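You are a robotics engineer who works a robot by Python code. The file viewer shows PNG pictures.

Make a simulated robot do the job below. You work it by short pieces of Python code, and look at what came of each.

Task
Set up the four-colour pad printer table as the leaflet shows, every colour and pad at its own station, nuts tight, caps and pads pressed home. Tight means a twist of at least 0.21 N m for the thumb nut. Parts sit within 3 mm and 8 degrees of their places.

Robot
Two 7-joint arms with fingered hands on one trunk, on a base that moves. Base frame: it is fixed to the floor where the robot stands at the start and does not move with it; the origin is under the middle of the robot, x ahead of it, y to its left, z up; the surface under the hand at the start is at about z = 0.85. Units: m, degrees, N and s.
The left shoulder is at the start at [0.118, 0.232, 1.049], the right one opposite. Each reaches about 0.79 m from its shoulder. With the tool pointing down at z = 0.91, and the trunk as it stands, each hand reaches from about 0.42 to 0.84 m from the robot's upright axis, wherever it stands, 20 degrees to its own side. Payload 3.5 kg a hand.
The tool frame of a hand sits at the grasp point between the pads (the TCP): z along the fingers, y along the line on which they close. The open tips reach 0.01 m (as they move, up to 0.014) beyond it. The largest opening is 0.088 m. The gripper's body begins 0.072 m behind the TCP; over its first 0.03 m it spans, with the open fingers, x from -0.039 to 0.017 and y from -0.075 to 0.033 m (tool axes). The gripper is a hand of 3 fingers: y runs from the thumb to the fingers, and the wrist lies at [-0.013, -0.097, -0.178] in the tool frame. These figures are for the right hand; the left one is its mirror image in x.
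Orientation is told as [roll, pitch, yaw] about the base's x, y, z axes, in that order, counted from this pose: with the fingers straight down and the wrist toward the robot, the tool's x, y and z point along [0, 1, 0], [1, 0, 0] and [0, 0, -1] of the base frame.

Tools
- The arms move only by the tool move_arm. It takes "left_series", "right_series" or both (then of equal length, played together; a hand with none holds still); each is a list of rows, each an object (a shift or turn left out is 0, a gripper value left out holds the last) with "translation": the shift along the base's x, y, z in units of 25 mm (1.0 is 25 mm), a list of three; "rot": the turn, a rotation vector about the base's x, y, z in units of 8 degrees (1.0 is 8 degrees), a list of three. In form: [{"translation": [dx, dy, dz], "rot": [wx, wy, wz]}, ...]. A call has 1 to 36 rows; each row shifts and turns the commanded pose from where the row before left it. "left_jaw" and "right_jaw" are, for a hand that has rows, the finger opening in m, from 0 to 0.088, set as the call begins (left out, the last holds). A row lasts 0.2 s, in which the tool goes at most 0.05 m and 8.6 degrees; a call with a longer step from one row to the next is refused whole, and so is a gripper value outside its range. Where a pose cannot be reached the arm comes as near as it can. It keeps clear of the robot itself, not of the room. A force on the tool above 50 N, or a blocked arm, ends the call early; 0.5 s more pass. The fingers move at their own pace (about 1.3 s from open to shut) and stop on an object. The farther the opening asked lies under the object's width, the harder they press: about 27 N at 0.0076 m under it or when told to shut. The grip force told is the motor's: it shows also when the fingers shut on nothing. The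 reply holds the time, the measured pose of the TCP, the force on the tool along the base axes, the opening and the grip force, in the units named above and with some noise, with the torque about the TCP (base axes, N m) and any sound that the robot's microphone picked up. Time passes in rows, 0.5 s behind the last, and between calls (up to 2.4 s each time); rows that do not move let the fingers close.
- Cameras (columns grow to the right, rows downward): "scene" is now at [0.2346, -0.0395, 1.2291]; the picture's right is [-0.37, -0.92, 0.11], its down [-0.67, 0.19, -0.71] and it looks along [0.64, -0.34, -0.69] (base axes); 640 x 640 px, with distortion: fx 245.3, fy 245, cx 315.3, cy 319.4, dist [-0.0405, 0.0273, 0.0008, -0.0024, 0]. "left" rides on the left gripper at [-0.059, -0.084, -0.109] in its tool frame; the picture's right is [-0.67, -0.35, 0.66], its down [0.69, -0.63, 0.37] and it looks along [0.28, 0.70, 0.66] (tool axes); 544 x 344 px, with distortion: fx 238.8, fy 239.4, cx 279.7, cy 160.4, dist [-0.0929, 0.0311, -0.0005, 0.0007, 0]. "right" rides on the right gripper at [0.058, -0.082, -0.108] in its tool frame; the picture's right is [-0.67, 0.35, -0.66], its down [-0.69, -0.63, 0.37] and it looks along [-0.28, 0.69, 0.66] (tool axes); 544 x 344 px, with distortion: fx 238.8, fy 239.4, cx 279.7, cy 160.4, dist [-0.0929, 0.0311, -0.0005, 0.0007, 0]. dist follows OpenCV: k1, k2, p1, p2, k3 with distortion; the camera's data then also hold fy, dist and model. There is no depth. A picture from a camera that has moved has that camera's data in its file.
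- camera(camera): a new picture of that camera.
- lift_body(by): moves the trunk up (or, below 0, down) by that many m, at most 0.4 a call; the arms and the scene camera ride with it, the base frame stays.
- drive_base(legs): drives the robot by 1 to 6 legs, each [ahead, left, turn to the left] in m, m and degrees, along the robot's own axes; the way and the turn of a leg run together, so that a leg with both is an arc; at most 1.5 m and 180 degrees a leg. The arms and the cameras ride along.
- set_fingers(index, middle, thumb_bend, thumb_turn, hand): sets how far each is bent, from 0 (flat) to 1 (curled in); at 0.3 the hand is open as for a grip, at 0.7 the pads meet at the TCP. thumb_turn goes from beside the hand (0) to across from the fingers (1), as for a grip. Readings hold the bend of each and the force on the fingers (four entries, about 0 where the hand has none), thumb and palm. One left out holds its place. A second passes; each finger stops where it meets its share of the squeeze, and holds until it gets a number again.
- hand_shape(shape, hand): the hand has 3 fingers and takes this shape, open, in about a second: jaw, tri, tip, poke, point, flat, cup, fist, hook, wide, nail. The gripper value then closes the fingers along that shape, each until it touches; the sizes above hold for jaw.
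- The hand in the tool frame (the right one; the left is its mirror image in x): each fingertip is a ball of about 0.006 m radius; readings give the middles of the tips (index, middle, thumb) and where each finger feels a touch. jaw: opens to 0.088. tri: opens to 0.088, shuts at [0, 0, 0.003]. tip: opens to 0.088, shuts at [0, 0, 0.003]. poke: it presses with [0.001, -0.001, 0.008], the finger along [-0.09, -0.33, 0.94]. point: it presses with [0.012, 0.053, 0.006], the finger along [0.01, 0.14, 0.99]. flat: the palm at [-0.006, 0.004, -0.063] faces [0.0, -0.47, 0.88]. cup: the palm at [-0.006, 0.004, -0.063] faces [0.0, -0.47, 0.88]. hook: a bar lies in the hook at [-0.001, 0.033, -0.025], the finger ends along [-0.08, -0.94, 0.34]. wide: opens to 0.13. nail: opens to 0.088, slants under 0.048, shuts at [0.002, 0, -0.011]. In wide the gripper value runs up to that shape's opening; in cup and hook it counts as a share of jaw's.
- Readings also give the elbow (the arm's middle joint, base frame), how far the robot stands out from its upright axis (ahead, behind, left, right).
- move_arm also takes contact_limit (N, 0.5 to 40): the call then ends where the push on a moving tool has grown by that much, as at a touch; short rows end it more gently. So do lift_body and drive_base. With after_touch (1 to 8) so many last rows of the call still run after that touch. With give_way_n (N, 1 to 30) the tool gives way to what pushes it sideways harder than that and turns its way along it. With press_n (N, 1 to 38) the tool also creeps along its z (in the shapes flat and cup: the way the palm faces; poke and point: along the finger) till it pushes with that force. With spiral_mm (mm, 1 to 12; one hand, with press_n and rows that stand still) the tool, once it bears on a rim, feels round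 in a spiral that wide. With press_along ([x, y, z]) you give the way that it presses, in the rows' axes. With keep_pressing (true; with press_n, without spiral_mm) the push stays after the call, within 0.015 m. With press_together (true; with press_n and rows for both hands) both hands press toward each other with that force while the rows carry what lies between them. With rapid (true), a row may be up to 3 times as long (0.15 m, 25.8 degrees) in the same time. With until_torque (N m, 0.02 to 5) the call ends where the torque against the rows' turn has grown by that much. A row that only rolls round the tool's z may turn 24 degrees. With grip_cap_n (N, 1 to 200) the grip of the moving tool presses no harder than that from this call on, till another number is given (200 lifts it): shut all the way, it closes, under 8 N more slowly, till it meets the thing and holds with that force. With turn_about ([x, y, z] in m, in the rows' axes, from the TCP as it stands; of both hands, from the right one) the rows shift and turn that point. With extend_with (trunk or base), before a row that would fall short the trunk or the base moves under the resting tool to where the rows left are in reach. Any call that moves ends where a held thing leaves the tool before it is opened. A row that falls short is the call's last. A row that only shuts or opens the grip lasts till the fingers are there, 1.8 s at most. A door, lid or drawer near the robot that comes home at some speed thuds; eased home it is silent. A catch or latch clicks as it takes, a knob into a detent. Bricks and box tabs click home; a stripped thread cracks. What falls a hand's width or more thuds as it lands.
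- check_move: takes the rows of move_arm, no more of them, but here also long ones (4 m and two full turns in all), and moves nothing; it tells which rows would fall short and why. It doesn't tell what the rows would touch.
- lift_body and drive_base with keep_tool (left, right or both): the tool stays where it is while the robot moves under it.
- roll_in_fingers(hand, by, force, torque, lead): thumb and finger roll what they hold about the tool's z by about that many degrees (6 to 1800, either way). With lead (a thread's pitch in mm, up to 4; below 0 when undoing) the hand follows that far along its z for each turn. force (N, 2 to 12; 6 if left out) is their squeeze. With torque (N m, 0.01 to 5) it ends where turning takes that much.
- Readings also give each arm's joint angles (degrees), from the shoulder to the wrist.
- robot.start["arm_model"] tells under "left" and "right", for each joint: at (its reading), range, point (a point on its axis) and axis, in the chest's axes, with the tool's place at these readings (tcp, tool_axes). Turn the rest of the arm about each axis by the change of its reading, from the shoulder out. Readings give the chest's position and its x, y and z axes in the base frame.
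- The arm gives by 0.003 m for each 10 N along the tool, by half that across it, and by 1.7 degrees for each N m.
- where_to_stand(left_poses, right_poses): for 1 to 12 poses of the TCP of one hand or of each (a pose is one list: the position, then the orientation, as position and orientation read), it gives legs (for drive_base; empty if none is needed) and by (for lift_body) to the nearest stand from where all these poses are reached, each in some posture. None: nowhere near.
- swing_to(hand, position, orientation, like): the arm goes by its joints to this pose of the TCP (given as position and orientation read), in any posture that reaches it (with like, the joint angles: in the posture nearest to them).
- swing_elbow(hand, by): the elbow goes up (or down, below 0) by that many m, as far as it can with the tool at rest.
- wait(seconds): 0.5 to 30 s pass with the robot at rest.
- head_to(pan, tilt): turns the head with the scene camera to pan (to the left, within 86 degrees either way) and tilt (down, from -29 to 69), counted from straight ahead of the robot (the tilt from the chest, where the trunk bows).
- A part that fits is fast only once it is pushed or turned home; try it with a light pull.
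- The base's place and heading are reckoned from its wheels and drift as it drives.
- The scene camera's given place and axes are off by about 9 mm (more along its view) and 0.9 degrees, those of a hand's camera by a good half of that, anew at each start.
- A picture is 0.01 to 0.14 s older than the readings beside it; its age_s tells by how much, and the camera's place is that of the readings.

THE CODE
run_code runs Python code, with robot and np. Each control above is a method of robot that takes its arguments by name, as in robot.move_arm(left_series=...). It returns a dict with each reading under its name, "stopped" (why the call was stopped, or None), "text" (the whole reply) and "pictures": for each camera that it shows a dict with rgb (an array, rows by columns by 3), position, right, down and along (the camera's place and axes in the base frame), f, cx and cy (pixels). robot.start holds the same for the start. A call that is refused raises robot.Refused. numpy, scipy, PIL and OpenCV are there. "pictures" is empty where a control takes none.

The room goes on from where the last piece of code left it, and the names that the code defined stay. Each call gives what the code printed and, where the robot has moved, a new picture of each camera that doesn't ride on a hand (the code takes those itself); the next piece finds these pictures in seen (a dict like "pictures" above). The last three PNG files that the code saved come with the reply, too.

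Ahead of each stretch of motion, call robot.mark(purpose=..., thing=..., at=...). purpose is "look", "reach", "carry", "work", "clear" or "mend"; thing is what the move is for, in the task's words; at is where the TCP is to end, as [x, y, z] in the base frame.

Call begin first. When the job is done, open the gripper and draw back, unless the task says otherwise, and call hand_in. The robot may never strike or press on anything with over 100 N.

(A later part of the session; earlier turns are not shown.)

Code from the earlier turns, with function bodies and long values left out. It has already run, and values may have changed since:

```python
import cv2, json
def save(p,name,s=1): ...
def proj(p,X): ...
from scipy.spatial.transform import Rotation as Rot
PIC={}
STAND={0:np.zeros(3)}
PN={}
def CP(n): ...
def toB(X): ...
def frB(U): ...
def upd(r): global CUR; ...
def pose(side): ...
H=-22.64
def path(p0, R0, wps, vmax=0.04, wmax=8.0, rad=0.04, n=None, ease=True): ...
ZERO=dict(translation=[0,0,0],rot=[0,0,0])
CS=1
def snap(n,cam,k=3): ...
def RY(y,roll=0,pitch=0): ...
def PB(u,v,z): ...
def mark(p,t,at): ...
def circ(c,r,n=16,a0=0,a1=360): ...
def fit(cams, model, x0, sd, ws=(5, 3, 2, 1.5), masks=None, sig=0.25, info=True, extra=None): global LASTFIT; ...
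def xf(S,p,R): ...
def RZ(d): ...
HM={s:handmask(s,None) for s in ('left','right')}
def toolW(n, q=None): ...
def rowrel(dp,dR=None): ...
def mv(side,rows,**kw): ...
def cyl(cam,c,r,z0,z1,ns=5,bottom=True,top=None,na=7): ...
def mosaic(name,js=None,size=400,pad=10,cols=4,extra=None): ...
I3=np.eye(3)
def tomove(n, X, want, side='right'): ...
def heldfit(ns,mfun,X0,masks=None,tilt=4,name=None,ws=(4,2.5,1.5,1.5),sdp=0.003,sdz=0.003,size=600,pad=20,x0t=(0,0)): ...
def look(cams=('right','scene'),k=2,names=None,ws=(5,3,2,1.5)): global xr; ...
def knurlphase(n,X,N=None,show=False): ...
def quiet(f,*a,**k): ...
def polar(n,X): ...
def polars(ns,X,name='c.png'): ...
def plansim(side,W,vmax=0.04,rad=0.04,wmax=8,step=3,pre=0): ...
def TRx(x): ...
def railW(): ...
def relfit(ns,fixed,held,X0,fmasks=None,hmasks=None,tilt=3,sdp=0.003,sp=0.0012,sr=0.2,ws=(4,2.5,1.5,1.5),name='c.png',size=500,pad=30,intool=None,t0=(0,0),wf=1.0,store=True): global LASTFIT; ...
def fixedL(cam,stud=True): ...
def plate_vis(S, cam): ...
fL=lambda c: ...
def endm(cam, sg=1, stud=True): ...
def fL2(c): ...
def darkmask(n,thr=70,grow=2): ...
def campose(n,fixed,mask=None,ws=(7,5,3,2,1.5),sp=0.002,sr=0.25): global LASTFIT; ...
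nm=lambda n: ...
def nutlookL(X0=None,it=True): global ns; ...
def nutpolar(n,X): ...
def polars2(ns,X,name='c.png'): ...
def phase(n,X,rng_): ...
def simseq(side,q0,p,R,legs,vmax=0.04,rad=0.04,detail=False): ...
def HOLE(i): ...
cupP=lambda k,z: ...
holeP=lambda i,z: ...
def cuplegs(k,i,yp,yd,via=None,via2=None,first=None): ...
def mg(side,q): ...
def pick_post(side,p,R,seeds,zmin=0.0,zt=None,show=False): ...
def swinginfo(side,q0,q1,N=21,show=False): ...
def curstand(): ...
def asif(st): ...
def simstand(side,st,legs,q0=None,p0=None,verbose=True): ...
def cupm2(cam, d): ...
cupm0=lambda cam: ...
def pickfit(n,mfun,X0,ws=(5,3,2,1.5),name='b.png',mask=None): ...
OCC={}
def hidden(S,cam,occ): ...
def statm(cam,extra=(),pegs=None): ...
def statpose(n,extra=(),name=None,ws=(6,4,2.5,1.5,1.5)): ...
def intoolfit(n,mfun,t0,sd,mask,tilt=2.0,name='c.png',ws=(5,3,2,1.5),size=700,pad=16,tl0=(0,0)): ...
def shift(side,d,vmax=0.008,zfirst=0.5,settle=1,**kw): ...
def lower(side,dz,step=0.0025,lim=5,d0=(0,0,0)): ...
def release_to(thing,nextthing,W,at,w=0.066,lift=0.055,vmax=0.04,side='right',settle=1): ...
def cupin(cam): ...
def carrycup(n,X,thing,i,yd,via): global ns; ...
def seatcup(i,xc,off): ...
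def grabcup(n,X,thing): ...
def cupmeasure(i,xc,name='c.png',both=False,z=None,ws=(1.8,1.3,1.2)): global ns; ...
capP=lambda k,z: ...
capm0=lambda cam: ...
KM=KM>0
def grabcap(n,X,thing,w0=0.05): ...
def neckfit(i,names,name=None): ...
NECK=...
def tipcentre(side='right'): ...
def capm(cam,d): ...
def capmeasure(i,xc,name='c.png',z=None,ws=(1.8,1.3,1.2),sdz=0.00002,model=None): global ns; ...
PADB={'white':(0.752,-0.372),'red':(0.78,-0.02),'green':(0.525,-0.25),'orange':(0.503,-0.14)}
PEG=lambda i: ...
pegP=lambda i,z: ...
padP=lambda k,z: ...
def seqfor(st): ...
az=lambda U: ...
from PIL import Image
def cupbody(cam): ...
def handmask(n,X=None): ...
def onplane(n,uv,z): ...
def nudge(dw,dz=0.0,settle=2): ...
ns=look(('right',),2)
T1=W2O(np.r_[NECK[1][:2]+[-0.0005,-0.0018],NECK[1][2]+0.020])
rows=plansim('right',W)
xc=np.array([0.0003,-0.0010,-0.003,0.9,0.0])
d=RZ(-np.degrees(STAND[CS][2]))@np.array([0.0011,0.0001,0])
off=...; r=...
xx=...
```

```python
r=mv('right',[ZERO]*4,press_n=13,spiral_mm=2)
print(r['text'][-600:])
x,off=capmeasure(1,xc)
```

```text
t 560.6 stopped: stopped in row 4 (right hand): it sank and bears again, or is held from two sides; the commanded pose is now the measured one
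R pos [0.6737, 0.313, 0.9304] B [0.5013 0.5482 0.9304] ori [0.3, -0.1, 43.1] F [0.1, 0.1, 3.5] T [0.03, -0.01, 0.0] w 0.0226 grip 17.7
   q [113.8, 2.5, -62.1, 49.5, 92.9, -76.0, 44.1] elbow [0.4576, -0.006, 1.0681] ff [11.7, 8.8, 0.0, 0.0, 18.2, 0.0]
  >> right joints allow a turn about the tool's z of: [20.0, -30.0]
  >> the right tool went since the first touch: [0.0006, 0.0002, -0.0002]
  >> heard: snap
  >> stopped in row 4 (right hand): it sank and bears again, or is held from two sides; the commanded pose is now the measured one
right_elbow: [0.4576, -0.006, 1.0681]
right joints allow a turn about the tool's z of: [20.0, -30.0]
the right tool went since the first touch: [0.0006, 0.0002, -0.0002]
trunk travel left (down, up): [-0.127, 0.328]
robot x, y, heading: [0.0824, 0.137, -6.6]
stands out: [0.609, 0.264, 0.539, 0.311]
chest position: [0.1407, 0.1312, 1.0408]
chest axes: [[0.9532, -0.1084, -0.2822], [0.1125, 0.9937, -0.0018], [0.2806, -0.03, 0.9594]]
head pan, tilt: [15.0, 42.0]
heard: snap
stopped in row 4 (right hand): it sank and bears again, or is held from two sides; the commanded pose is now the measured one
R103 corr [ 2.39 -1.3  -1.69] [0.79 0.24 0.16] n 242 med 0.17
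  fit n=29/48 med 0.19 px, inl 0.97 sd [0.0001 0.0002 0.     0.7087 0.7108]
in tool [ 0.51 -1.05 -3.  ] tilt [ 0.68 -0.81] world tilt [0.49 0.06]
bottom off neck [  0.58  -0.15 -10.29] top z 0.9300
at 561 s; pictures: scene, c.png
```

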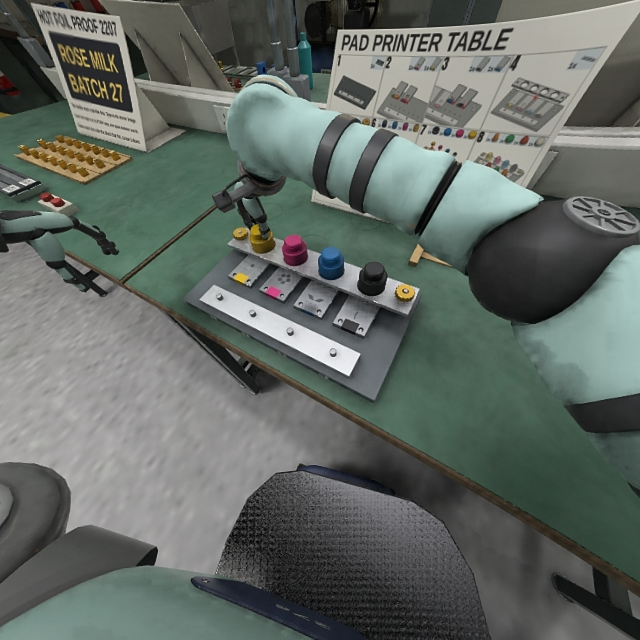

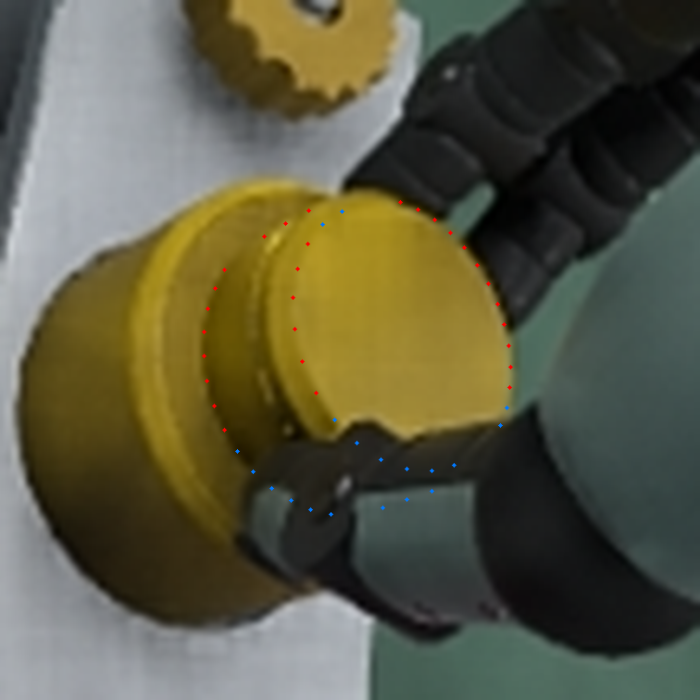

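```python
OCC['cup1']=(OCC['cup1'][0],0.025,0.89,0.934)
best={}
for k in PADB:
    X=frB((*PADB[k],0.875)); L=[]
    for n in PIC:
        try: c=CP(n)
        except Exception as e: continue
        d=X-c['position']; 
        if d@c['along']<0.03: continue
        uv=proj(c,X[None])[0]; h,w=PIC[n]['p']['rgb'].shape[:2]
        if 15<uv[0]<w-15 and 15<uv[1]<h-15: L.append((round(np.linalg.norm(d),3),n,uv.round(0),PIC[n]['stand'],round(np.degrees(np.arcsin(-d[2]/np.linalg.norm(d))))))
    L.sort(key=lambda t:t[0]); best[k]=L; print(k,[(a,b,tuple(c),s,e) for a,b,c,s,e in L[:14]])
```

```text
white [(np.float64(0.223), 'R13', (np.float64(390.0), np.float64(321.0)), 2, 27), (np.float64(0.223), 'R14', (np.float64(390.0), np.float64(322.0)), 2, 27), (np.float64(0.226), 'R15', (np.float64(377.0), np.float64(320.0)), 2, 30), (np.float64(0.261), 'R12', (np.float64(312.0), np.float64(322.0)), 2, 42), (np.float64(0.281), 'Z', (np.float64(374.0), np.float64(158.0)), 6, 22), (np.float64(0.282), 'Z2', (np.float64(374.0), np.float64(157.0)), 6, 22), (np.float64(0.295), 'R3', (np.float64(431.0), np.float64(326.0)), 1, 20), (np.float64(0.295), 'R4', (np.float64(433.0), np.float64(326.0)), 1, 20), (np.float64(0.297), 'R99', (np.float64(342.0), np.float64(172.0)), 6, 30), (np.float64(0.338), 'R2', (np.float64(347.0), np.float64(320.0)), 1, 35), (np.float64(0.381), 'R52', (np.float64(455.0), np.float64(324.0)), 4, 16), (np.float64(0.404), 'R51', (np.float64(399.0), np.float64(320.0)), 4, 25), (np.float64(0.436), 'R77', (np.float64(260.0), np.float64(22.0)), 5, 26), (np.float64(0.466), 'L15', (np.float64(172.0), np.float64(82.0)), 3, 12)]
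red [(np.float64(0.161), 'R93', (np.float64(51.0), np.float64(145.0)), 6, 65), (np.float64(0.169), 'R52', (np.float64(232.0), np.float64(83.0)), 4, 39), (np.float64(0.215), 'R88', (np.float64(308.0), np.float64(297.0)), 6, 43), (np.float64(0.217), 'R51', (np.float64(190.0), np.float64(127.0)), 4, 53), (np.float64(0.273), 'R21', (np.float64(349.0), np.float64(131.0)), 4, 24), (np.float64(0.273), 'R22', (np.float64(350.0), np.float64(130.0)), 4, 24), (np.float64(0.28), 'R23', (np.float64(338.0), np.float64(134.0)), 4, 27), (np.float64(0.288), 'R20', (np.float64(327.0), np.float64(140.0)), 4, 30), (np.float64(0.375), 'R19', (np.float64(274.0), np.float64(139.0)), 4, 40), (np.float64(0.495), 'G1', (np.float64(434.0), np.float64(215.0)), 5, 15), (np.float64(0.509), 'R62', (np.float64(403.0), np.float64(276.0)), 5, 24), (np.float64(0.513), 'K3', (np.float64(453.0), np.float64(309.0)), 4, 17), (np.float64(0.515), 'K2', (np.float64(454.0), np.float64(314.0)), 4, 16), (np.float64(0.517), 'R63', (np.float64(401.0), np.float64(222.0)), 5, 21)]
green [(np.float64(0.187), 'G3c', (np.float64(186.0), np.float64(62.0)), 5, 42), (np.float64(0.235), 'R77', (np.float64(154.0), np.float64(106.0)), 5, 54), (np.float64(0.239), 'R3', (np.float64(309.0), np.float64(79.0)), 1, 25), (np.float64(0.239), 'R4', (np.float64(310.0), np.float64(79.0)), 1, 25), (np.float64(0.254), 'G1c', (np.float64(291.0), np.float64(89.0)), 5, 30), (np.float64(0.286), 'R70', (np.float64(253.0), np.float64(116.0)), 5, 41), (np.float64(0.293), 'R2', (np.float64(253.0), np.float64(124.0)), 1, 42), (np.float64(0.304), 'R31', (np.float64(391.0), np.float64(183.0)), 4, 20), (np.float64(0.304), 'R32', (np.float64(392.0), np.float64(183.0)), 4, 20), (np.float64(0.338), 'R30', (np.float64(340.0), np.float64(202.0)), 4, 32), (np.float64(0.352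), 'L15', (np.float64(125.0), np.float64(234.0)), 3, 15), (np.float64(0.354), 'L16', (np.float64(135.0), np.float64(236.0)), 3, 17), (np.float64(0.388), 'L14', (np.float64(198.0), np.float64(242.0)), 3, 30), (np.float64(0.458), 'R1', (np.float64(200.0), np.float64(308.0)), 1, 65)]
orange [(np.float64(0.209), 'G1c', (np.float64(183.0), np.float64(34.0)), 5, 37), (np.float64(0.249), 'R70', (np.float64(152.0), np.float64(79.0)), 5, 48), (np.float64(0.251), 'R31', (np.float64(332.0), np.float64(112.0)), 4, 25), (np.float64(0.251), 'R32', (np.float64(334.0), np.float64(112.0)), 4, 24), (np.float64(0.285), 'G2c', (np.float64(389.0), np.float64(283.0)), 5, 27), (np.float64(0.291), 'R30', (np.float64(285.0), np.float64(145.0)), 4, 38), (np.float64(0.32), 'R67', (np.float64(341.0), np.float64(287.0)), 5, 36), (np.float64(0.34), 'R3', (np.float64(319.0), np.float64(32.0)), 1, 17), (np.float64(0.34), 'R4', (np.float64(320.0), np.float64(31.0)), 1, 17), (np.float64(0.38), 'R2', (np.float64(273.0), np.float64(75.0)), 1, 31), (np.float64(0.427), 'P3', (np.float64(338.0), np.float64(320.0)), 1, 53), (np.float64(0.428), 'P2', (np.float64(339.0), np.float64(320.0)), 1, 53), (np.float64(0.431), 'R1', (np.float64(153.0), np.float64(257.0)), 1, 75), (np.float64(0.433), 'L15', (np.float64(88.0), np.float64(295.0)), 3, 13)]
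at 561 s; pictures: none, as the robot has not moved
```

```python
def upright(n,X,half=0.05,size=300):
    # virtual upright pinhole view aimed at X
    c=CP(n); d=X-c['position']; D=np.linalg.norm(d); a=d/D; rt=np.cross(a,[0,0,1]); rt/=np.linalg.norm(rt); dn=np.cross(a,rt)
    g=(np.arange(size)+0.5)/size*2*half-half; gx,gy=np.meshgrid(g,g)
    P=X+gx[...,None]*rt+gy[...,None]*dn
    uv=proj(c,P.reshape(-1,3)).reshape(size,size,2).astype(np.float32)
    im=cv2.remap(PIC[n]['p']['rgb'],uv[...,0],uv[...,1],cv2.INTER_CUBIC)
    cv2.putText(im,'%s el%d az%d'%(n,np.degrees(np.arcsin(-a[2])),np.degrees(np.arctan2(a[1],a[0]))-H),(4,16),0,0.5,(255,255,0),1); return im
sel={'white':['R13','R15','R12','R3','L15'],'red':['R93','R52','R88','R51','R21'],'green':['G3c','R77','R3','G1c','L15'],'orange':['G1c','R70','R31','G2c','R3']}
rowsI=[np.hstack([upright(n,frB((*PADB[k],0.878))) for n in sel[k]]) for k in sel]
Image.fromarray(np.vstack(rowsI)).save('a.png')
```

```text
at 561 s; pictures: a.png
```

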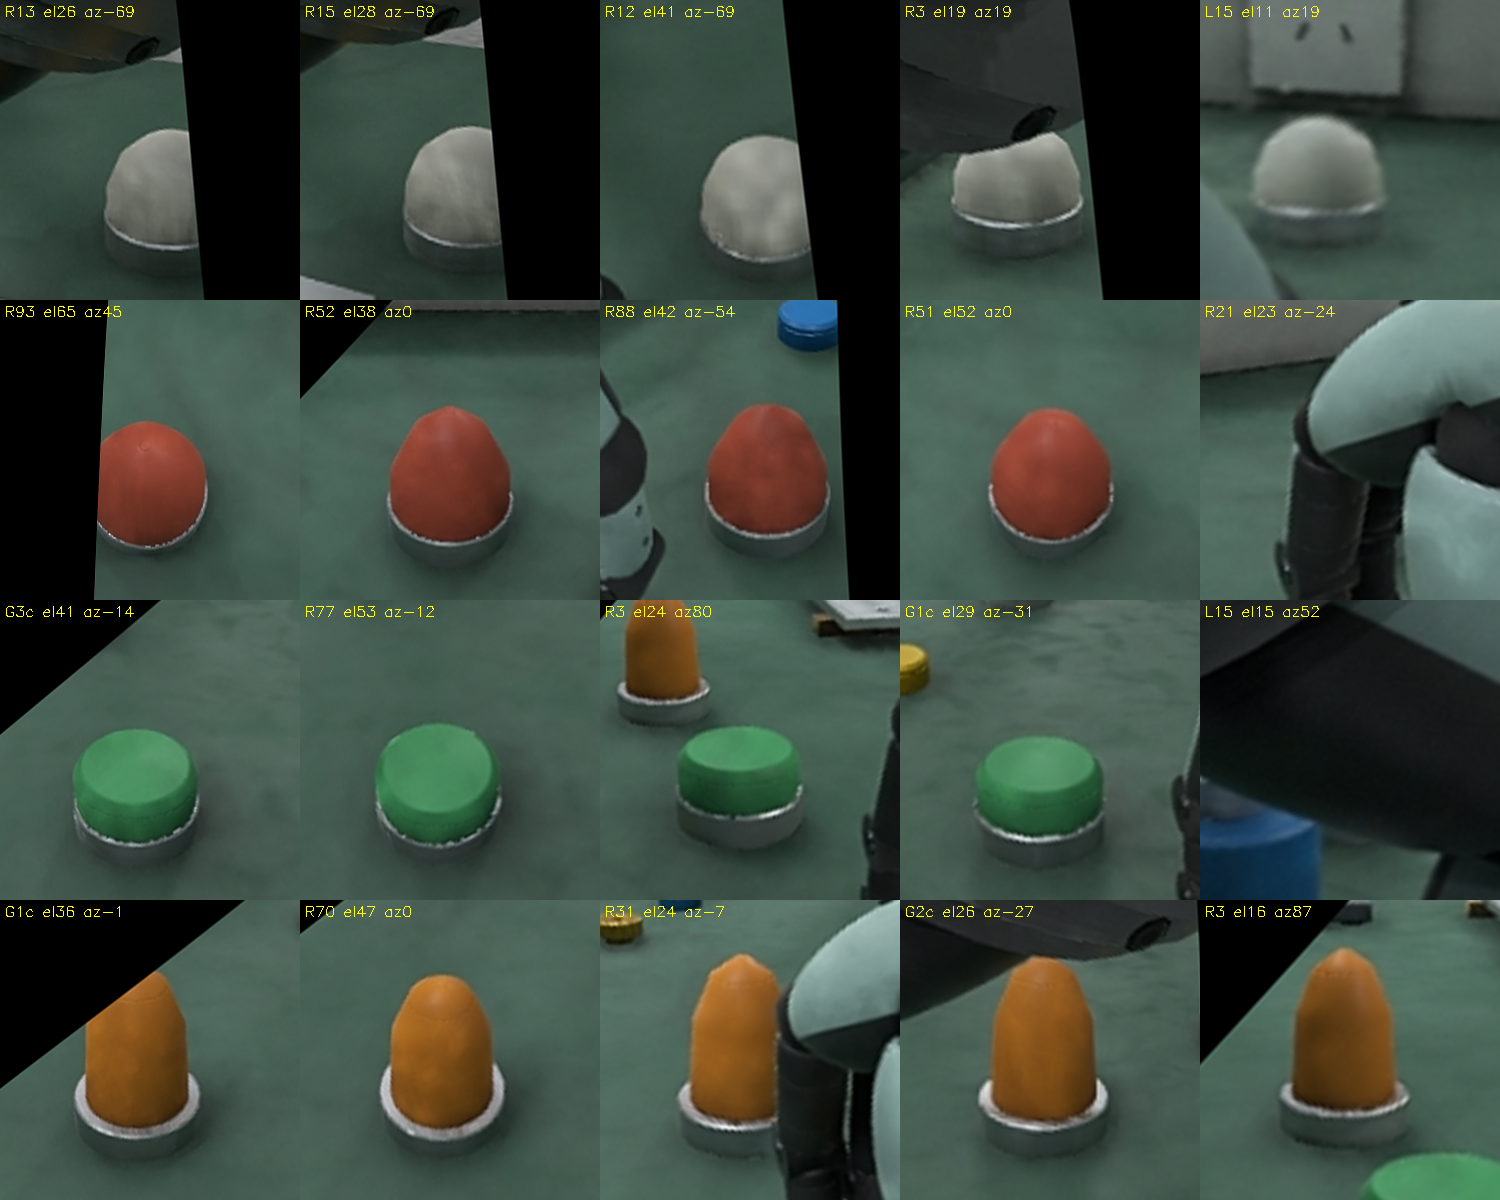

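```python
ZB=0.8496
def revsil(cam,prof,sub=2):
    a=np.arctan2(cam[1],cam[0]); D=np.hypot(cam[0],cam[1]); o=[]
    for (r0,z0),(r1,z1) in zip(prof[:-1],prof[1:]):
        for t in (np.arange(sub)+0.5)/sub:
            r=r0+(r1-r0)*t; z=z0+(z1-z0)*t; s=(r1-r0)/(z1-z0)
            c=np.clip((r+s*(cam[2]-z))/D,-0.9999,0.9999); b=np.arccos(c)
            for sg in (1,-1):
                th=a+sg*b; X=np.array([r*np.cos(th),r*np.sin(th),z]); nn=np.array([np.cos(th),np.sin(th),-s]); tt=np.cross(nn,cam-X); o.append(np.r_[X,tt/np.linalg.norm(tt)])
    return np.array(o)
def ringm(cam,d,top=True):
    Rr,hr=d[:2]; a=np.degrees(np.arctan2(cam[1],cam[0]))
    o=[cyl(cam,np.zeros(2),Rr,0.0004,hr,4,True,None,18)]
    if top: o.append(circ((0,0,hr-0.0003),Rr-0.0002,16,a-70,a+70))
    return np.vstack(o)
def fitring(k,names,d0=(0.021,0.012)):
    cams=[CP(n) for n in names]; X0=frB((*PADB[k],ZB))
    # rough start from the ring in every picture
    def model(x): return [xf(ringm(c['position']-np.r_[x[2+2*j:4+2*j],ZB],x[:2]),np.r_[x[2+2*j:4+2*j],ZB],I3) for j,c in enumerate(cams)]
    x=fit(cams,model,np.r_[d0,np.tile(X0[:2],len(cams))],[0.001,0.001]+[0.004]*(2*len(cams)),ws=(5,3,2,1.5,1.2))
    print(k,x[:2].round(4),[toB(np.r_[x[2+2*j:4+2*j],ZB])[:2].round(4) for j in range(len(cams))]); return x
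PADB['white']=(0.748,-0.376); PADB['green']=(0.522,-0.246); PADB['orange']=(0.503,-0.137); PADB['red']=(0.781,-0.021)
xr_=fitring('red',['R52','R88','R51']); mosaic('a.png',size=400,pad=14)
xg_=fitring('green',['G3c','R77','R3','G1c']); mosaic('b.png',size=400,pad=14)
xo_=fitring('orange',['G1c','R70','G2c','R3']); mosaic('c.png',size=400,pad=14)
```

```text
fit n=126/126 med 0.16 px, inl 1.00 sd [0.0001 0.0001 0.0001 0.0001 0.0001 0.0001 0.0001 0.0001]
red [0.0221 0.0004] [array([ 0.7863, -0.0201]), array([ 0.7798, -0.0312]), array([ 0.7841, -0.0205])]
  fit n=120/168 med 0.18 px, inl 0.89 sd [0.0001 0.0001 0.0001 0.0001 0.0001 0.0001 0.0001 0.0002 0.0002 0.0001]
green [0.0203 0.013 ] [array([ 0.5198, -0.2439]), array([ 0.5192, -0.2446]), array([ 0.5217, -0.2463]), array([ 0.5201, -0.243 ])]
  fit n=119/168 med 0.21 px, inl 0.78 sd [0.0001 0.0001 0.0001 0.0001 0.0002 0.0001 0.0002 0.0002 0.0003 0.0003]
orange [0.0179 0.0113] [array([ 0.4968, -0.1375]), array([ 0.5008, -0.1373]), array([ 0.5002, -0.134 ]), array([ 0.5015, -0.1405])]
at 561 s; pictures: a.png, b.png, c.png
```

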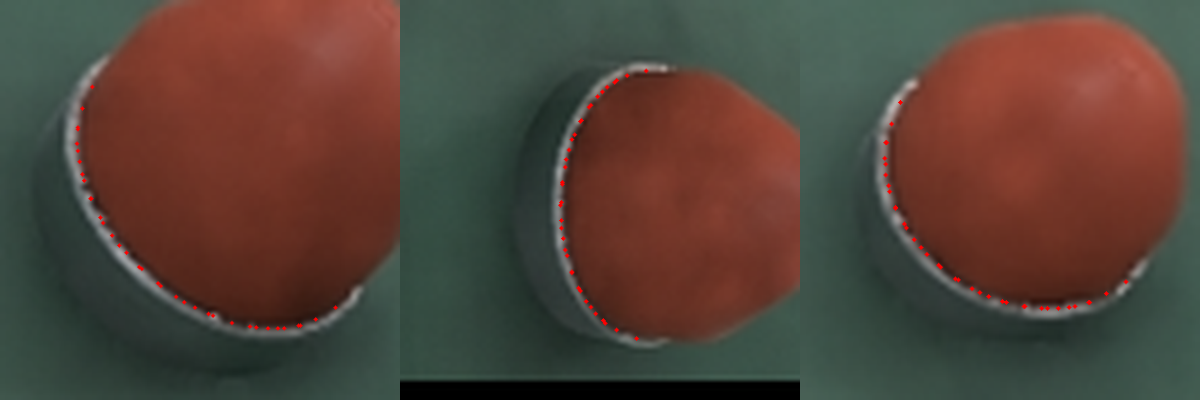

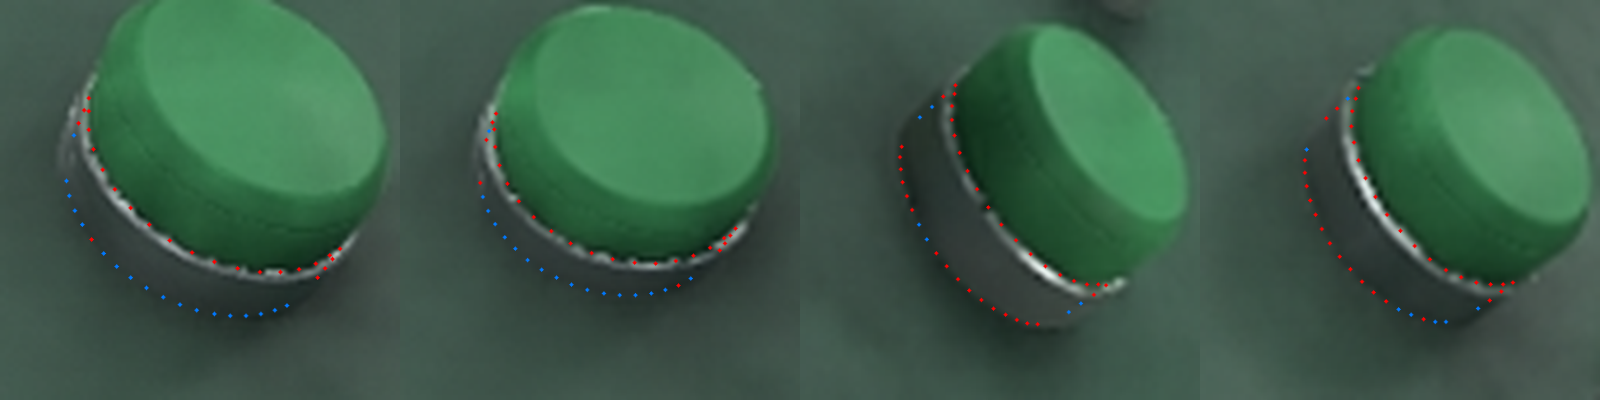

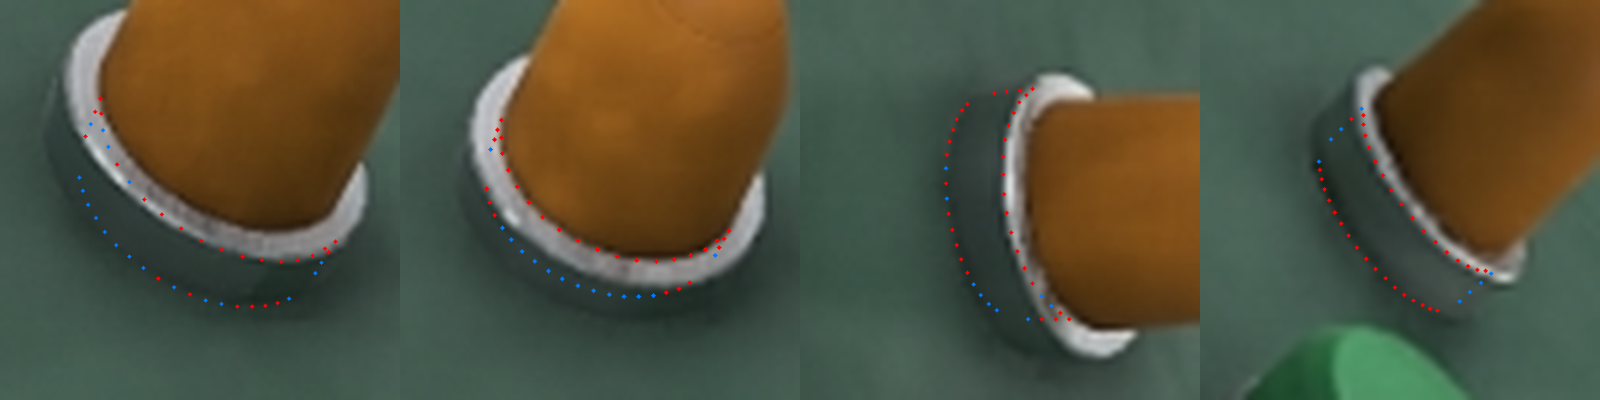

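```python
from scipy import ndimage as ndi
from scipy.optimize import least_squares
def padscore(rgb,k):
    f=rgb.astype(float); Rr,G,B=f[...,0],f[...,1],f[...,2]; L=(Rr+G+B)/3+8
    if k=='red': return (Rr-G)/L-0.28
    if k=='orange': return (Rr-B)/L-0.42
    if k=='green': return (G-(Rr+B)/2)/L-0.37
    if k=='white': return np.minimum((Rr-G)/L+0.15,(Rr-B)/L+0.02)
def padcontour(n,k,X,up=4,mask=None):
    c=CP(n); uv0=proj(c,X[None])[0]; s=padscore(PIC[n]['p']['rgb'],k); s=cv2.resize(ndi.gaussian_filter(s,0.5),None,fx=up,fy=up,interpolation=cv2.INTER_CUBIC)
    lab,N=ndi.label(ndi.binary_opening(s>0,iterations=2)); yy,xx=np.nonzero(lab); j=np.argmin((xx/up-uv0[0])**2+(yy/up-uv0[1])**2); m=ndi.binary_fill_holes(lab==lab[yy[j],xx[j]])
    cs=max(cv2.findContours(m.astype(np.uint8),cv2.RETR_EXTERNAL,cv2.CHAIN_APPROX_NONE)[0],key=len)[::4,0].astype(float); uv=(cs+0.5)/up-0.5
    h,w=PIC[n]['p']['rgb'].shape[:2]; ok=(uv[:,0]>2)&(uv[:,0]<w-3)&(uv[:,1]>2)&(uv[:,1]<h-3)
    if mask is not None: ok&=~mask[uv[:,1].round().astype(int).clip(0,h-1),uv[:,0].round().astype(int).clip(0,w-1)]
    return uv[ok]
TH=np.radians(np.arange(0,360,5)); DIRS=np.c_[np.cos(np.radians(np.arange(0,360,2))),np.sin(np.radians(np.arange(0,360,2)))]
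def profpts(prof): return np.vstack([np.c_[r*np.cos(TH),r*np.sin(TH),np.full(len(TH),z)] for r,z in prof])
def hulldist(c,Pw,uv): return (uv@DIRS.T-(proj(c,Pw)@DIRS.T).max(0)).max(1)
def drawhull(n,Pw,uv,size=400,pad=14,extra=None):
    c=CP(n); q=proj(c,Pw); ce=(q.min(0)+q.max(0))/2; hf=int((q.max(0)-q.min(0)).max()/2+pad); x0,y0=int(ce[0])-hf,int(ce[1])-hf; s=size/(2*hf)
    im=np.array(Image.fromarray(PIC[n]['p']['rgb']).crop((x0,y0,x0+2*hf,y0+2*hf)).resize((size,size),Image.LANCZOS)); f=lambda u:((u-[x0,y0]+0.5)*s-0.5)
    cv2.polylines(im,[cv2.convexHull(f(q).round().astype(np.int32))],True,(0,255,255),1)
    for a in f(uv): cv2.circle(im,tuple(int(v) for v in a.round()),1,(255,255,0),-1)
    if extra is not None:
        for a in f(proj(c,extra)): cv2.circle(im,tuple(int(v) for v in a.round()),1,(255,0,255),-1)
    return im
FR=np.array([0,0.1,0.2,0.35,0.5,0.65,0.8,0.9,0.96,1.0]); HR=0.012
def fitprof(k,names,r0,H0):
    X0=frB((*PADB[k],ZB)); cams=[CP(n) for n in names]; U=[padcontour(n,k,X0+[0,0,0.024],mask=HM['right'] if PIC[n]['cam']=='right' else None) for n in names]
    def P(x,j): return profpts(zip(x[1:11],HR+(x[0]-HR)*FR))+np.r_[x[11+2*j:13+2*j],ZB]
    x0=np.r_[H0,r0,np.tile(X0[:2],len(names))]; sd=np.r_[0.005,[0.002]*10,[0.004]*(2*len(names))]
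    x=x0.copy()
    for fs in (3,1,0.4):
        s=least_squares(lambda y:np.concatenate([hulldist(c,P(x0+y*sd,j),u) for j,(c,u) in enumerate(zip(cams,U))]+[y*0.5]),(x-x0)/sd,loss='cauchy',f_scale=fs); x=x0+s.x*sd
    print(k,'H',x[0].round(4),'r',(x[1:11]*1000).round(1),[tuple(toB(np.r_[x[11+2*j:13+2*j],ZB])[:2].round(4).tolist()) for j in range(len(names))],'med',np.median(np.abs(s.fun)).round(2))
    ims=[drawhull(n,P(x,j),U[j],size=300,extra=np.vstack([circ((*x[11+2*j:13+2*j],ZB+z),0.021,36)[:,:3] for z in (0,)])) for j,n in enumerate(names)]
    while len(ims)<5: ims.append(np.zeros_like(ims[0]))
    return list(zip(x[1:11],HR+(x[0]-HR)*FR)),np.hstack(ims)
PROF={}; IM=[]
for k,names,r0,H0 in (('red',['R52','R88','R51','R93'],[20,20,19.5,18,15,12.5,9,6,3,1],0.05),('green',['G3c','R77','R3','G1c'],[20,20,20,20,20,20,20,19.5,18.5,17],0.029),('orange',['G1c','R70','G2c','R3','R31'],[17,17,17,16.5,16,14,11,8,4.5,1.5],0.063),('white',['R13','R15','R12','R3','L15'],[20,20,20,19.5,18,16,13,9,6,2],0.042)):
    PROF[k],im=fitprof(k,names,np.array(r0)/1000,H0); IM.append(im)
Image.fromarray(np.vstack(IM)).save('a.png')
```

```text
red H 0.0465 r [20.6 20.  19.5 19.6 15.  14.6 11.7  6.   5.1  1. ] [(0.7752, -0.02), (0.7742, -0.022), (0.7763, -0.0204), (0.774, -0.0245)] med 0.16
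green H 0.026 r [20.3 20.  20.  20.  20.  20.  20.6 19.5 18.5 19. ] [(0.5212, -0.2441), (0.5205, -0.2447), (0.5222, -0.2436), (0.5217, -0.2439)] med 0.22
orange H 0.0607 r [17.4 17.  16.9 16.5 16.3 14.7 11.8  9.7  5.   2.5] [(0.5005, -0.1354), (0.5002, -0.1371), (0.5029, -0.1375), (0.5012, -0.1354), (0.5018, -0.1371)] med 0.12
white H 0.0388 r [21.6 20.  20.  19.5 19.2 17.  12.9  9.5  6.   3.7] [(0.742, -0.3649), (0.7435, -0.3668), (0.7434, -0.3631), (0.7473, -0.3622), (0.7577, -0.3588)] med 0.23
at 561 s; pictures: a.png
```

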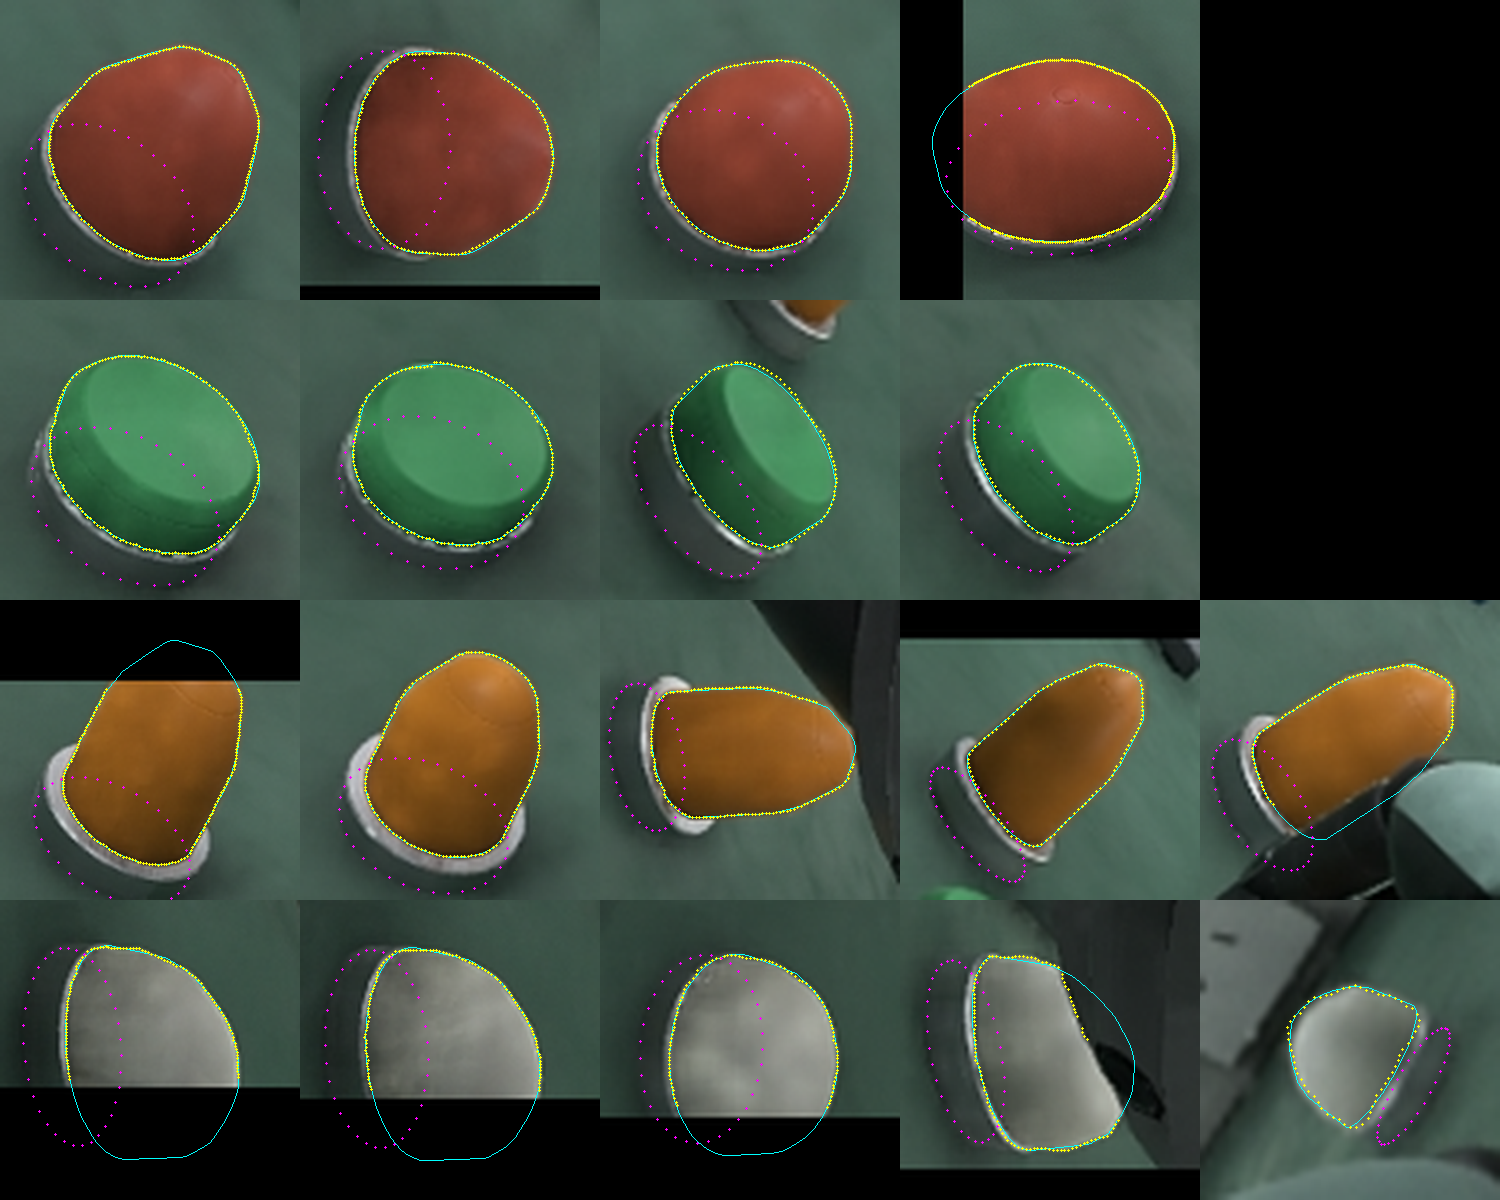

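```python
PADB.update(white=(0.744,-0.365),red=(0.775,-0.022),green=(0.521,-0.244),orange=(0.501,-0.137))
PADH={k:PROF[k][-1][1] for k in PROF}
def padpose(n,k,mode,x0,sd,mask=None,name='b.png',size=600,fs=(3,1,0.4),minres=None):
    # mode 'world': x=(X,Y,Z,tilt,tilt) of the ring's bottom centre; 'tool': the same in tool axes
    c=CP(n); p,R=toolW(n); F=np.array([[0,1,0],[1,0,0],[0,0,-1.]]); PP=profpts(PROF[k]); x0=np.array(x0,float); sd=np.array(sd,float)
    rot=lambda x:Rot.from_euler('xy',x[3:5],degrees=True).as_matrix()
    TR=(lambda x:(x[:3],rot(x))) if mode=='world' else (lambda x:(p+R@x[:3],R@rot(x)@F))
    P,Q=TR(x0); U=padcontour(n,k,P+Q@[0,0,0.022],mask=mask); x=x0.copy()
    W_=lambda x:(lambda P,Q:PP@Q.T+P)(*TR(x))
    for f in fs:
        s=least_squares(lambda y:np.r_[hulldist(c,W_(x0+y*sd),U),y*1.0],(x-x0)/sd,loss='cauchy',f_scale=f); x=x0+s.x*sd
        if f<=1: 
            e=hulldist(c,W_(x),U); U=U[np.abs(e)<2.5*f+0.5]
    P,Q=TR(x); e=hulldist(c,W_(x),U)
    if name: Image.fromarray(drawhull(n,W_(x),U,size=size,pad=26,extra=circ((0,0,0),0.0215,48)[:,:3]@Q.T+P)).save(name)
    print(' pad',k,'n',len(U),'med %.2f'%np.median(np.abs(e)),'B',toB(P).round(4),'in tool',(((P-p)@R)*1000).round(2),'tilt x',x[3:].round(2),'world tilt',np.degrees(Q[:2,2]).round(2))
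    return x,P,Q
aW=az(PADB['white']); print(aW)
W=[(PB(0.53,0.21,0.985),RY(38)),(PB(0.64,-0.10,0.985),RY(-5)),(padP('white',0.965),RY(aW+5)),(padP('white',0.915),RY(aW+5))]
p,R=pose('right'); rows=plansim('right',[(p+[0,0,0.045],None)]+W)
rows2=path(padP('white',0.915),RY(aW+5),[(padP('white',0.863),None)],vmax=0.03)
print(robot.check_move(right_series=rows+rows2)['text'][:200])
```

```text
-31.7881396117636
28 every row is in reach
   [115.   3. -61.  49.  94. -77.  44.] elb [0.427 0.175 1.074] tcp [0.501 0.548 0.946]
   [113.  22. -63.  78.  97. -87.  66.] elb [0.48  0.09  1.093] tcp [0.51  0.46  0.978]
   [110.  43. -64. 104. 100. -92.  82.] elb [ 0.503 -0.02   1.106] tcp [0.521 0.342 0.981]
   [106.  65. -62. 121. 105. -94.  89.] elb [ 0.483 -0.13   1.116] tcp [0.533 0.224 0.984]
   [101.  85. -60. 127. 107. -92.  89.] elb [ 0.429 -0.221  1.122] tcp [0.566 0.111 0.985]
   [ 95. 101. -60. 124. 106. -88.  84.] elb [ 0.364 -0.275  1.13 ] tcp [ 0.604 -0.001  0.985]
   [ 91. 110. -63. 114. 105. -82.  78.] elb [ 0.321 -0.295  1.137] tcp [ 0.643 -0.113  0.984]
   [ 87. 112. -68.  96. 105. -75.  65.] elb [ 0.315 -0.298  1.136] tcp [ 0.685 -0.224  0.976]
   [ 85. 105. -70.  68. 108. -71.  50.] elb [ 0.347 -0.288  1.12 ] tcp [ 0.727 -0.334  0.968]
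   [ 79.  99. -73.  56. 109. -62.  42.] elb [ 0.37  -0.28   1.099] tcp [ 0.743 -0.376  0.915]
   [ 79.  99. -73.  56. 109. -62.  42.] elb [ 0.37  -0.28   1.099] tcp [ 0.743 -0.376  0.915]
every row is in reach
right fingertips at the last pose, as now bent (base frame): [[0.559, -0.64, 0.858], [0.547, -0.649, 0.859], [0.529, -0.617, 0.859]]
at 561 s; pictures: scene
```

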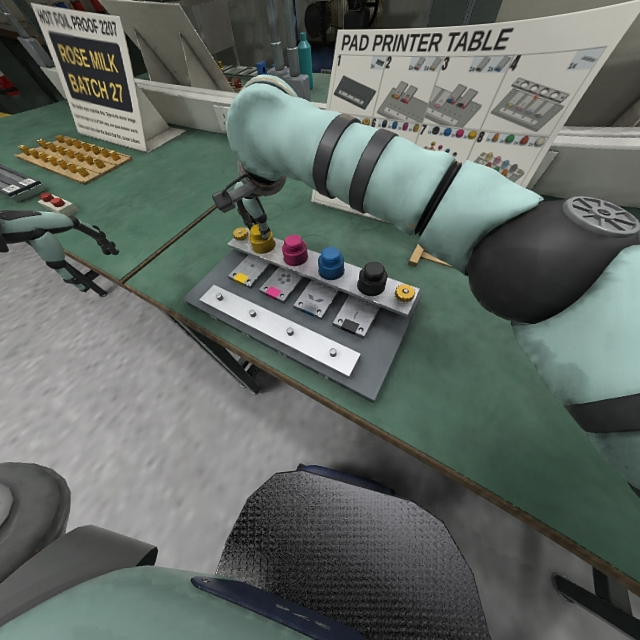

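```python
r=release_to('yellow cap','white pad',W,padP('white',0.863),w=0.062,lift=0.045,settle=2)
ns=look(('right',),2); save(PIC[ns[0]]['p'],'a.png',2)
x,P,Q=padpose(ns[0],'white','world',np.r_[frB((*PADB['white'],ZB)),0,0],[.006,.006,1e-5,1e-3,1e-3])
```

```text
28 every row is in reach
   [116.   2. -61.  47.  94. -77.  43.] elb [0.424 0.178 1.074] tcp [0.502 0.55  0.945]
   [ 79.  99. -73.  57. 109. -62.  43.] elb [ 0.37  -0.282  1.1  ] tcp [ 0.743 -0.376  0.915]
t 568.9 stopped: None
R pos [0.5404, -0.6356, 0.9155] B [ 0.7434 -0.3786  0.9155] ori [-0.1, -0.1, -49.8] F [-0.7, -0.4, -1.0] T [0.0, -0.02, 0.02] w 0.0632 grip 0.0
   q [78.5, 99.0, -71.2, 56.3, 107.9, -62.2, 42.7] elbow [0.2321, -0.4008, 1.0985] ff [0.1, 0.0, 0.1, 0.0, 0.0, 0.0]
  >> right joints allow a turn about the tool's z of: [60.0, -40.0]
 pad white n 150 med 0.22 B [ 0.7427 -0.3651  0.8496] in tool [ 2.24 -3.17 66.12] tilt x [0. 0.] world tilt [ 0. -0.]
at 569 s; pictures: scene, a.png, b.png
```

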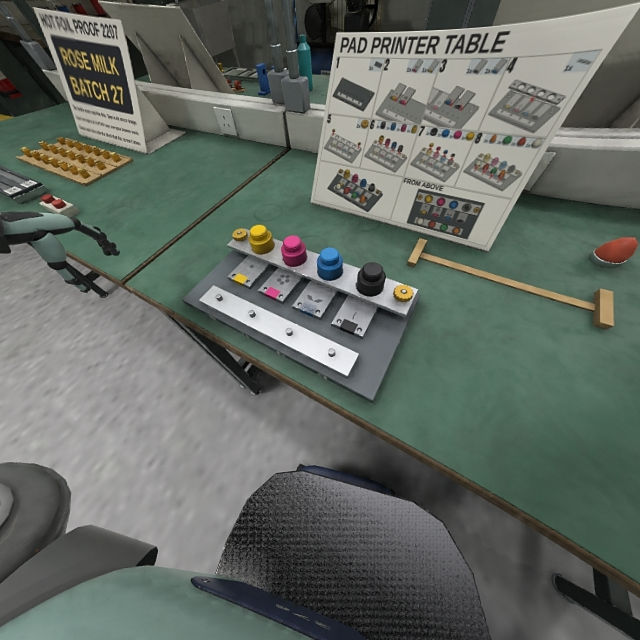

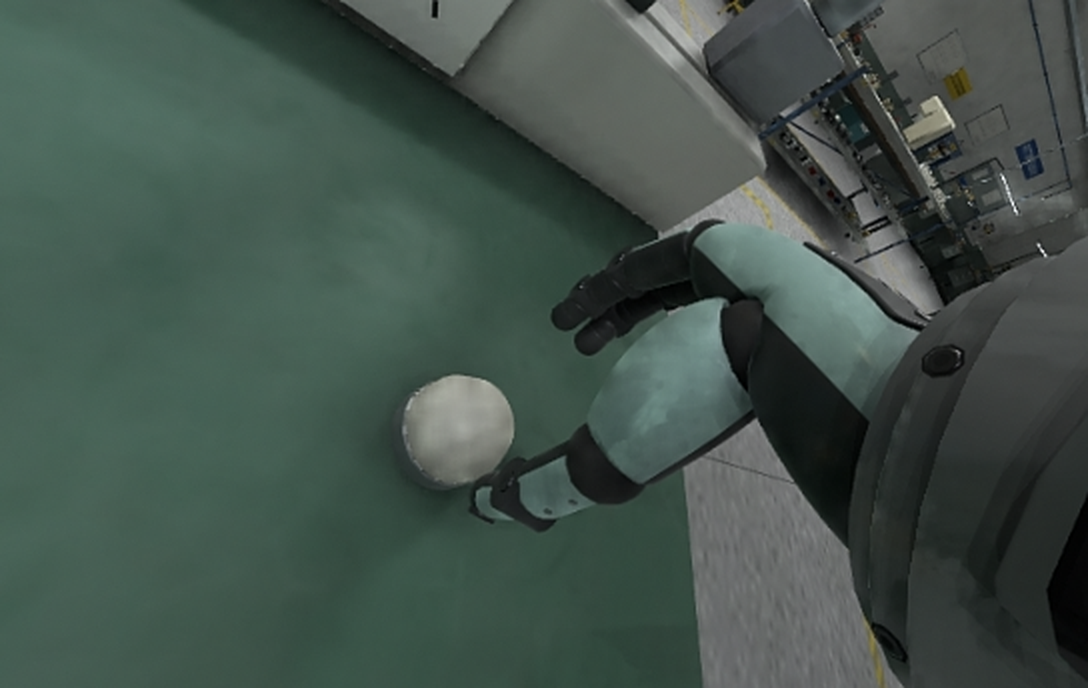

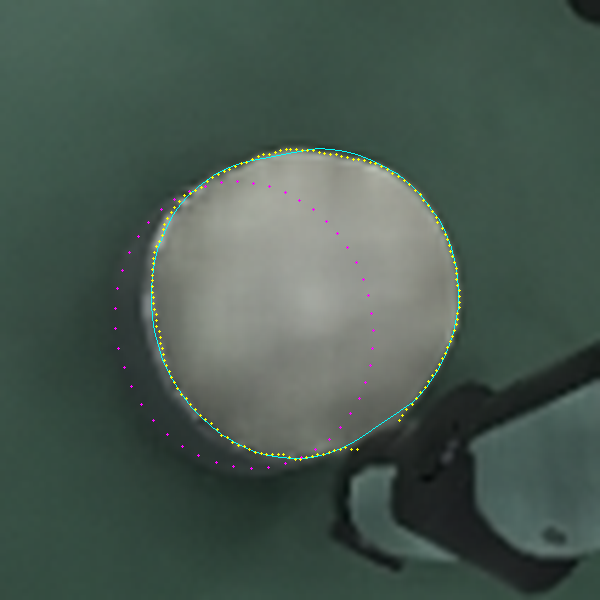

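```python
def grabpad(n,P,k,zt=0.8625,w0=0.062,cap=22):
    p,R=toolW(n); d=tomove(n,P,[0,0,0.013]); p,R=pose('right'); d[2]=zt-p[2]; mark('reach',k+' pad',p+d)
    r=upd(robot.move_arm(right_series=path(p,R,[(p+d*[1,1,0.3],None),(p+d,None)],vmax=0.02,rad=0.012)+[ZERO],right_jaw=w0)); print(r['right_position'],r['right_contact_force'],r['stopped'])
    snap('Z','right',2); PN.pop('Z',None); p,R=toolW('Z'); x,P,Q=padpose('Z',k,'tool',[0,0,p[2]-ZB,0,0],[.003,.003,1e-5,1e-3,1e-3],name='a.png')
    d=tomove('Z',P,[0,0,x[2]])*0.7; d[2]=np.clip(zt-r['right_position'][2],-0.001,0.001)*0.7; print(d)
    r=mv('right',[rowrel(d)]+[ZERO]*5,right_jaw=0.022,grip_cap_n=cap); print(r['right_fingertips'],r['right_touch'],tipcentre())
    snap('Z2','right',2); PN.pop('Z2',None); p,R=toolW('Z2'); x,P,Q=padpose('Z2',k,'tool',[0,0,p[2]-ZB,0,0],[.002,.002,1e-5,1e-3,1e-3],name='b.png')
    return r,x
r,xp=grabpad(ns[0],P,'white')
```

```text
[0.5412, -0.6301, 0.8635] [0.5, 0.1, -1.0] None
 pad white n 121 med 0.33 B [ 0.7434 -0.3638  0.8496] in tool [-1.41  0.64 12.39] tilt x [ 0. -0.] world tilt [-0.11  0.27]
[-0.0005 -0.001  -0.0007]
t 571.4 stopped: None
R pos [0.5401, -0.63, 0.8617] B [ 0.741  -0.3735  0.8617] ori [-0.1, -0.1, -49.8] F [-0.7, -0.2, 0.0] T [-0.01, -0.04, -0.03] w 0.0338 grip 22.2
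   q [71.8, 98.1, -73.1, 59.7, 105.4, -52.7, 44.6] elbow [0.2278, -0.404, 1.0867] ff [10.6, 10.9, 0.0, 0.1, 21.2, 0.1]
  >> right joints allow a turn about the tool's z of: [70.0, -40.0]
[[0.0071, 0.0241, 0.003], [-0.007, 0.0229, 0.0035], [0.0004, -0.0254, 0.0032]] [[0.0065, 0.0199, 0.0031], [-0.0053, 0.0199, 0.0038], [0.0003, -0.0229, 0.0024]] (array([ 0.0021, -0.0004]), np.float64(0.0250320615779827))
 pad white n 107 med 0.36 B [ 0.7424 -0.363   0.8496] in tool [ 0.49  0.94 11.46] tilt x [-0. -0.] world tilt [0.01 0.21]
at 571 s; pictures: scene, a.png, b.png
```

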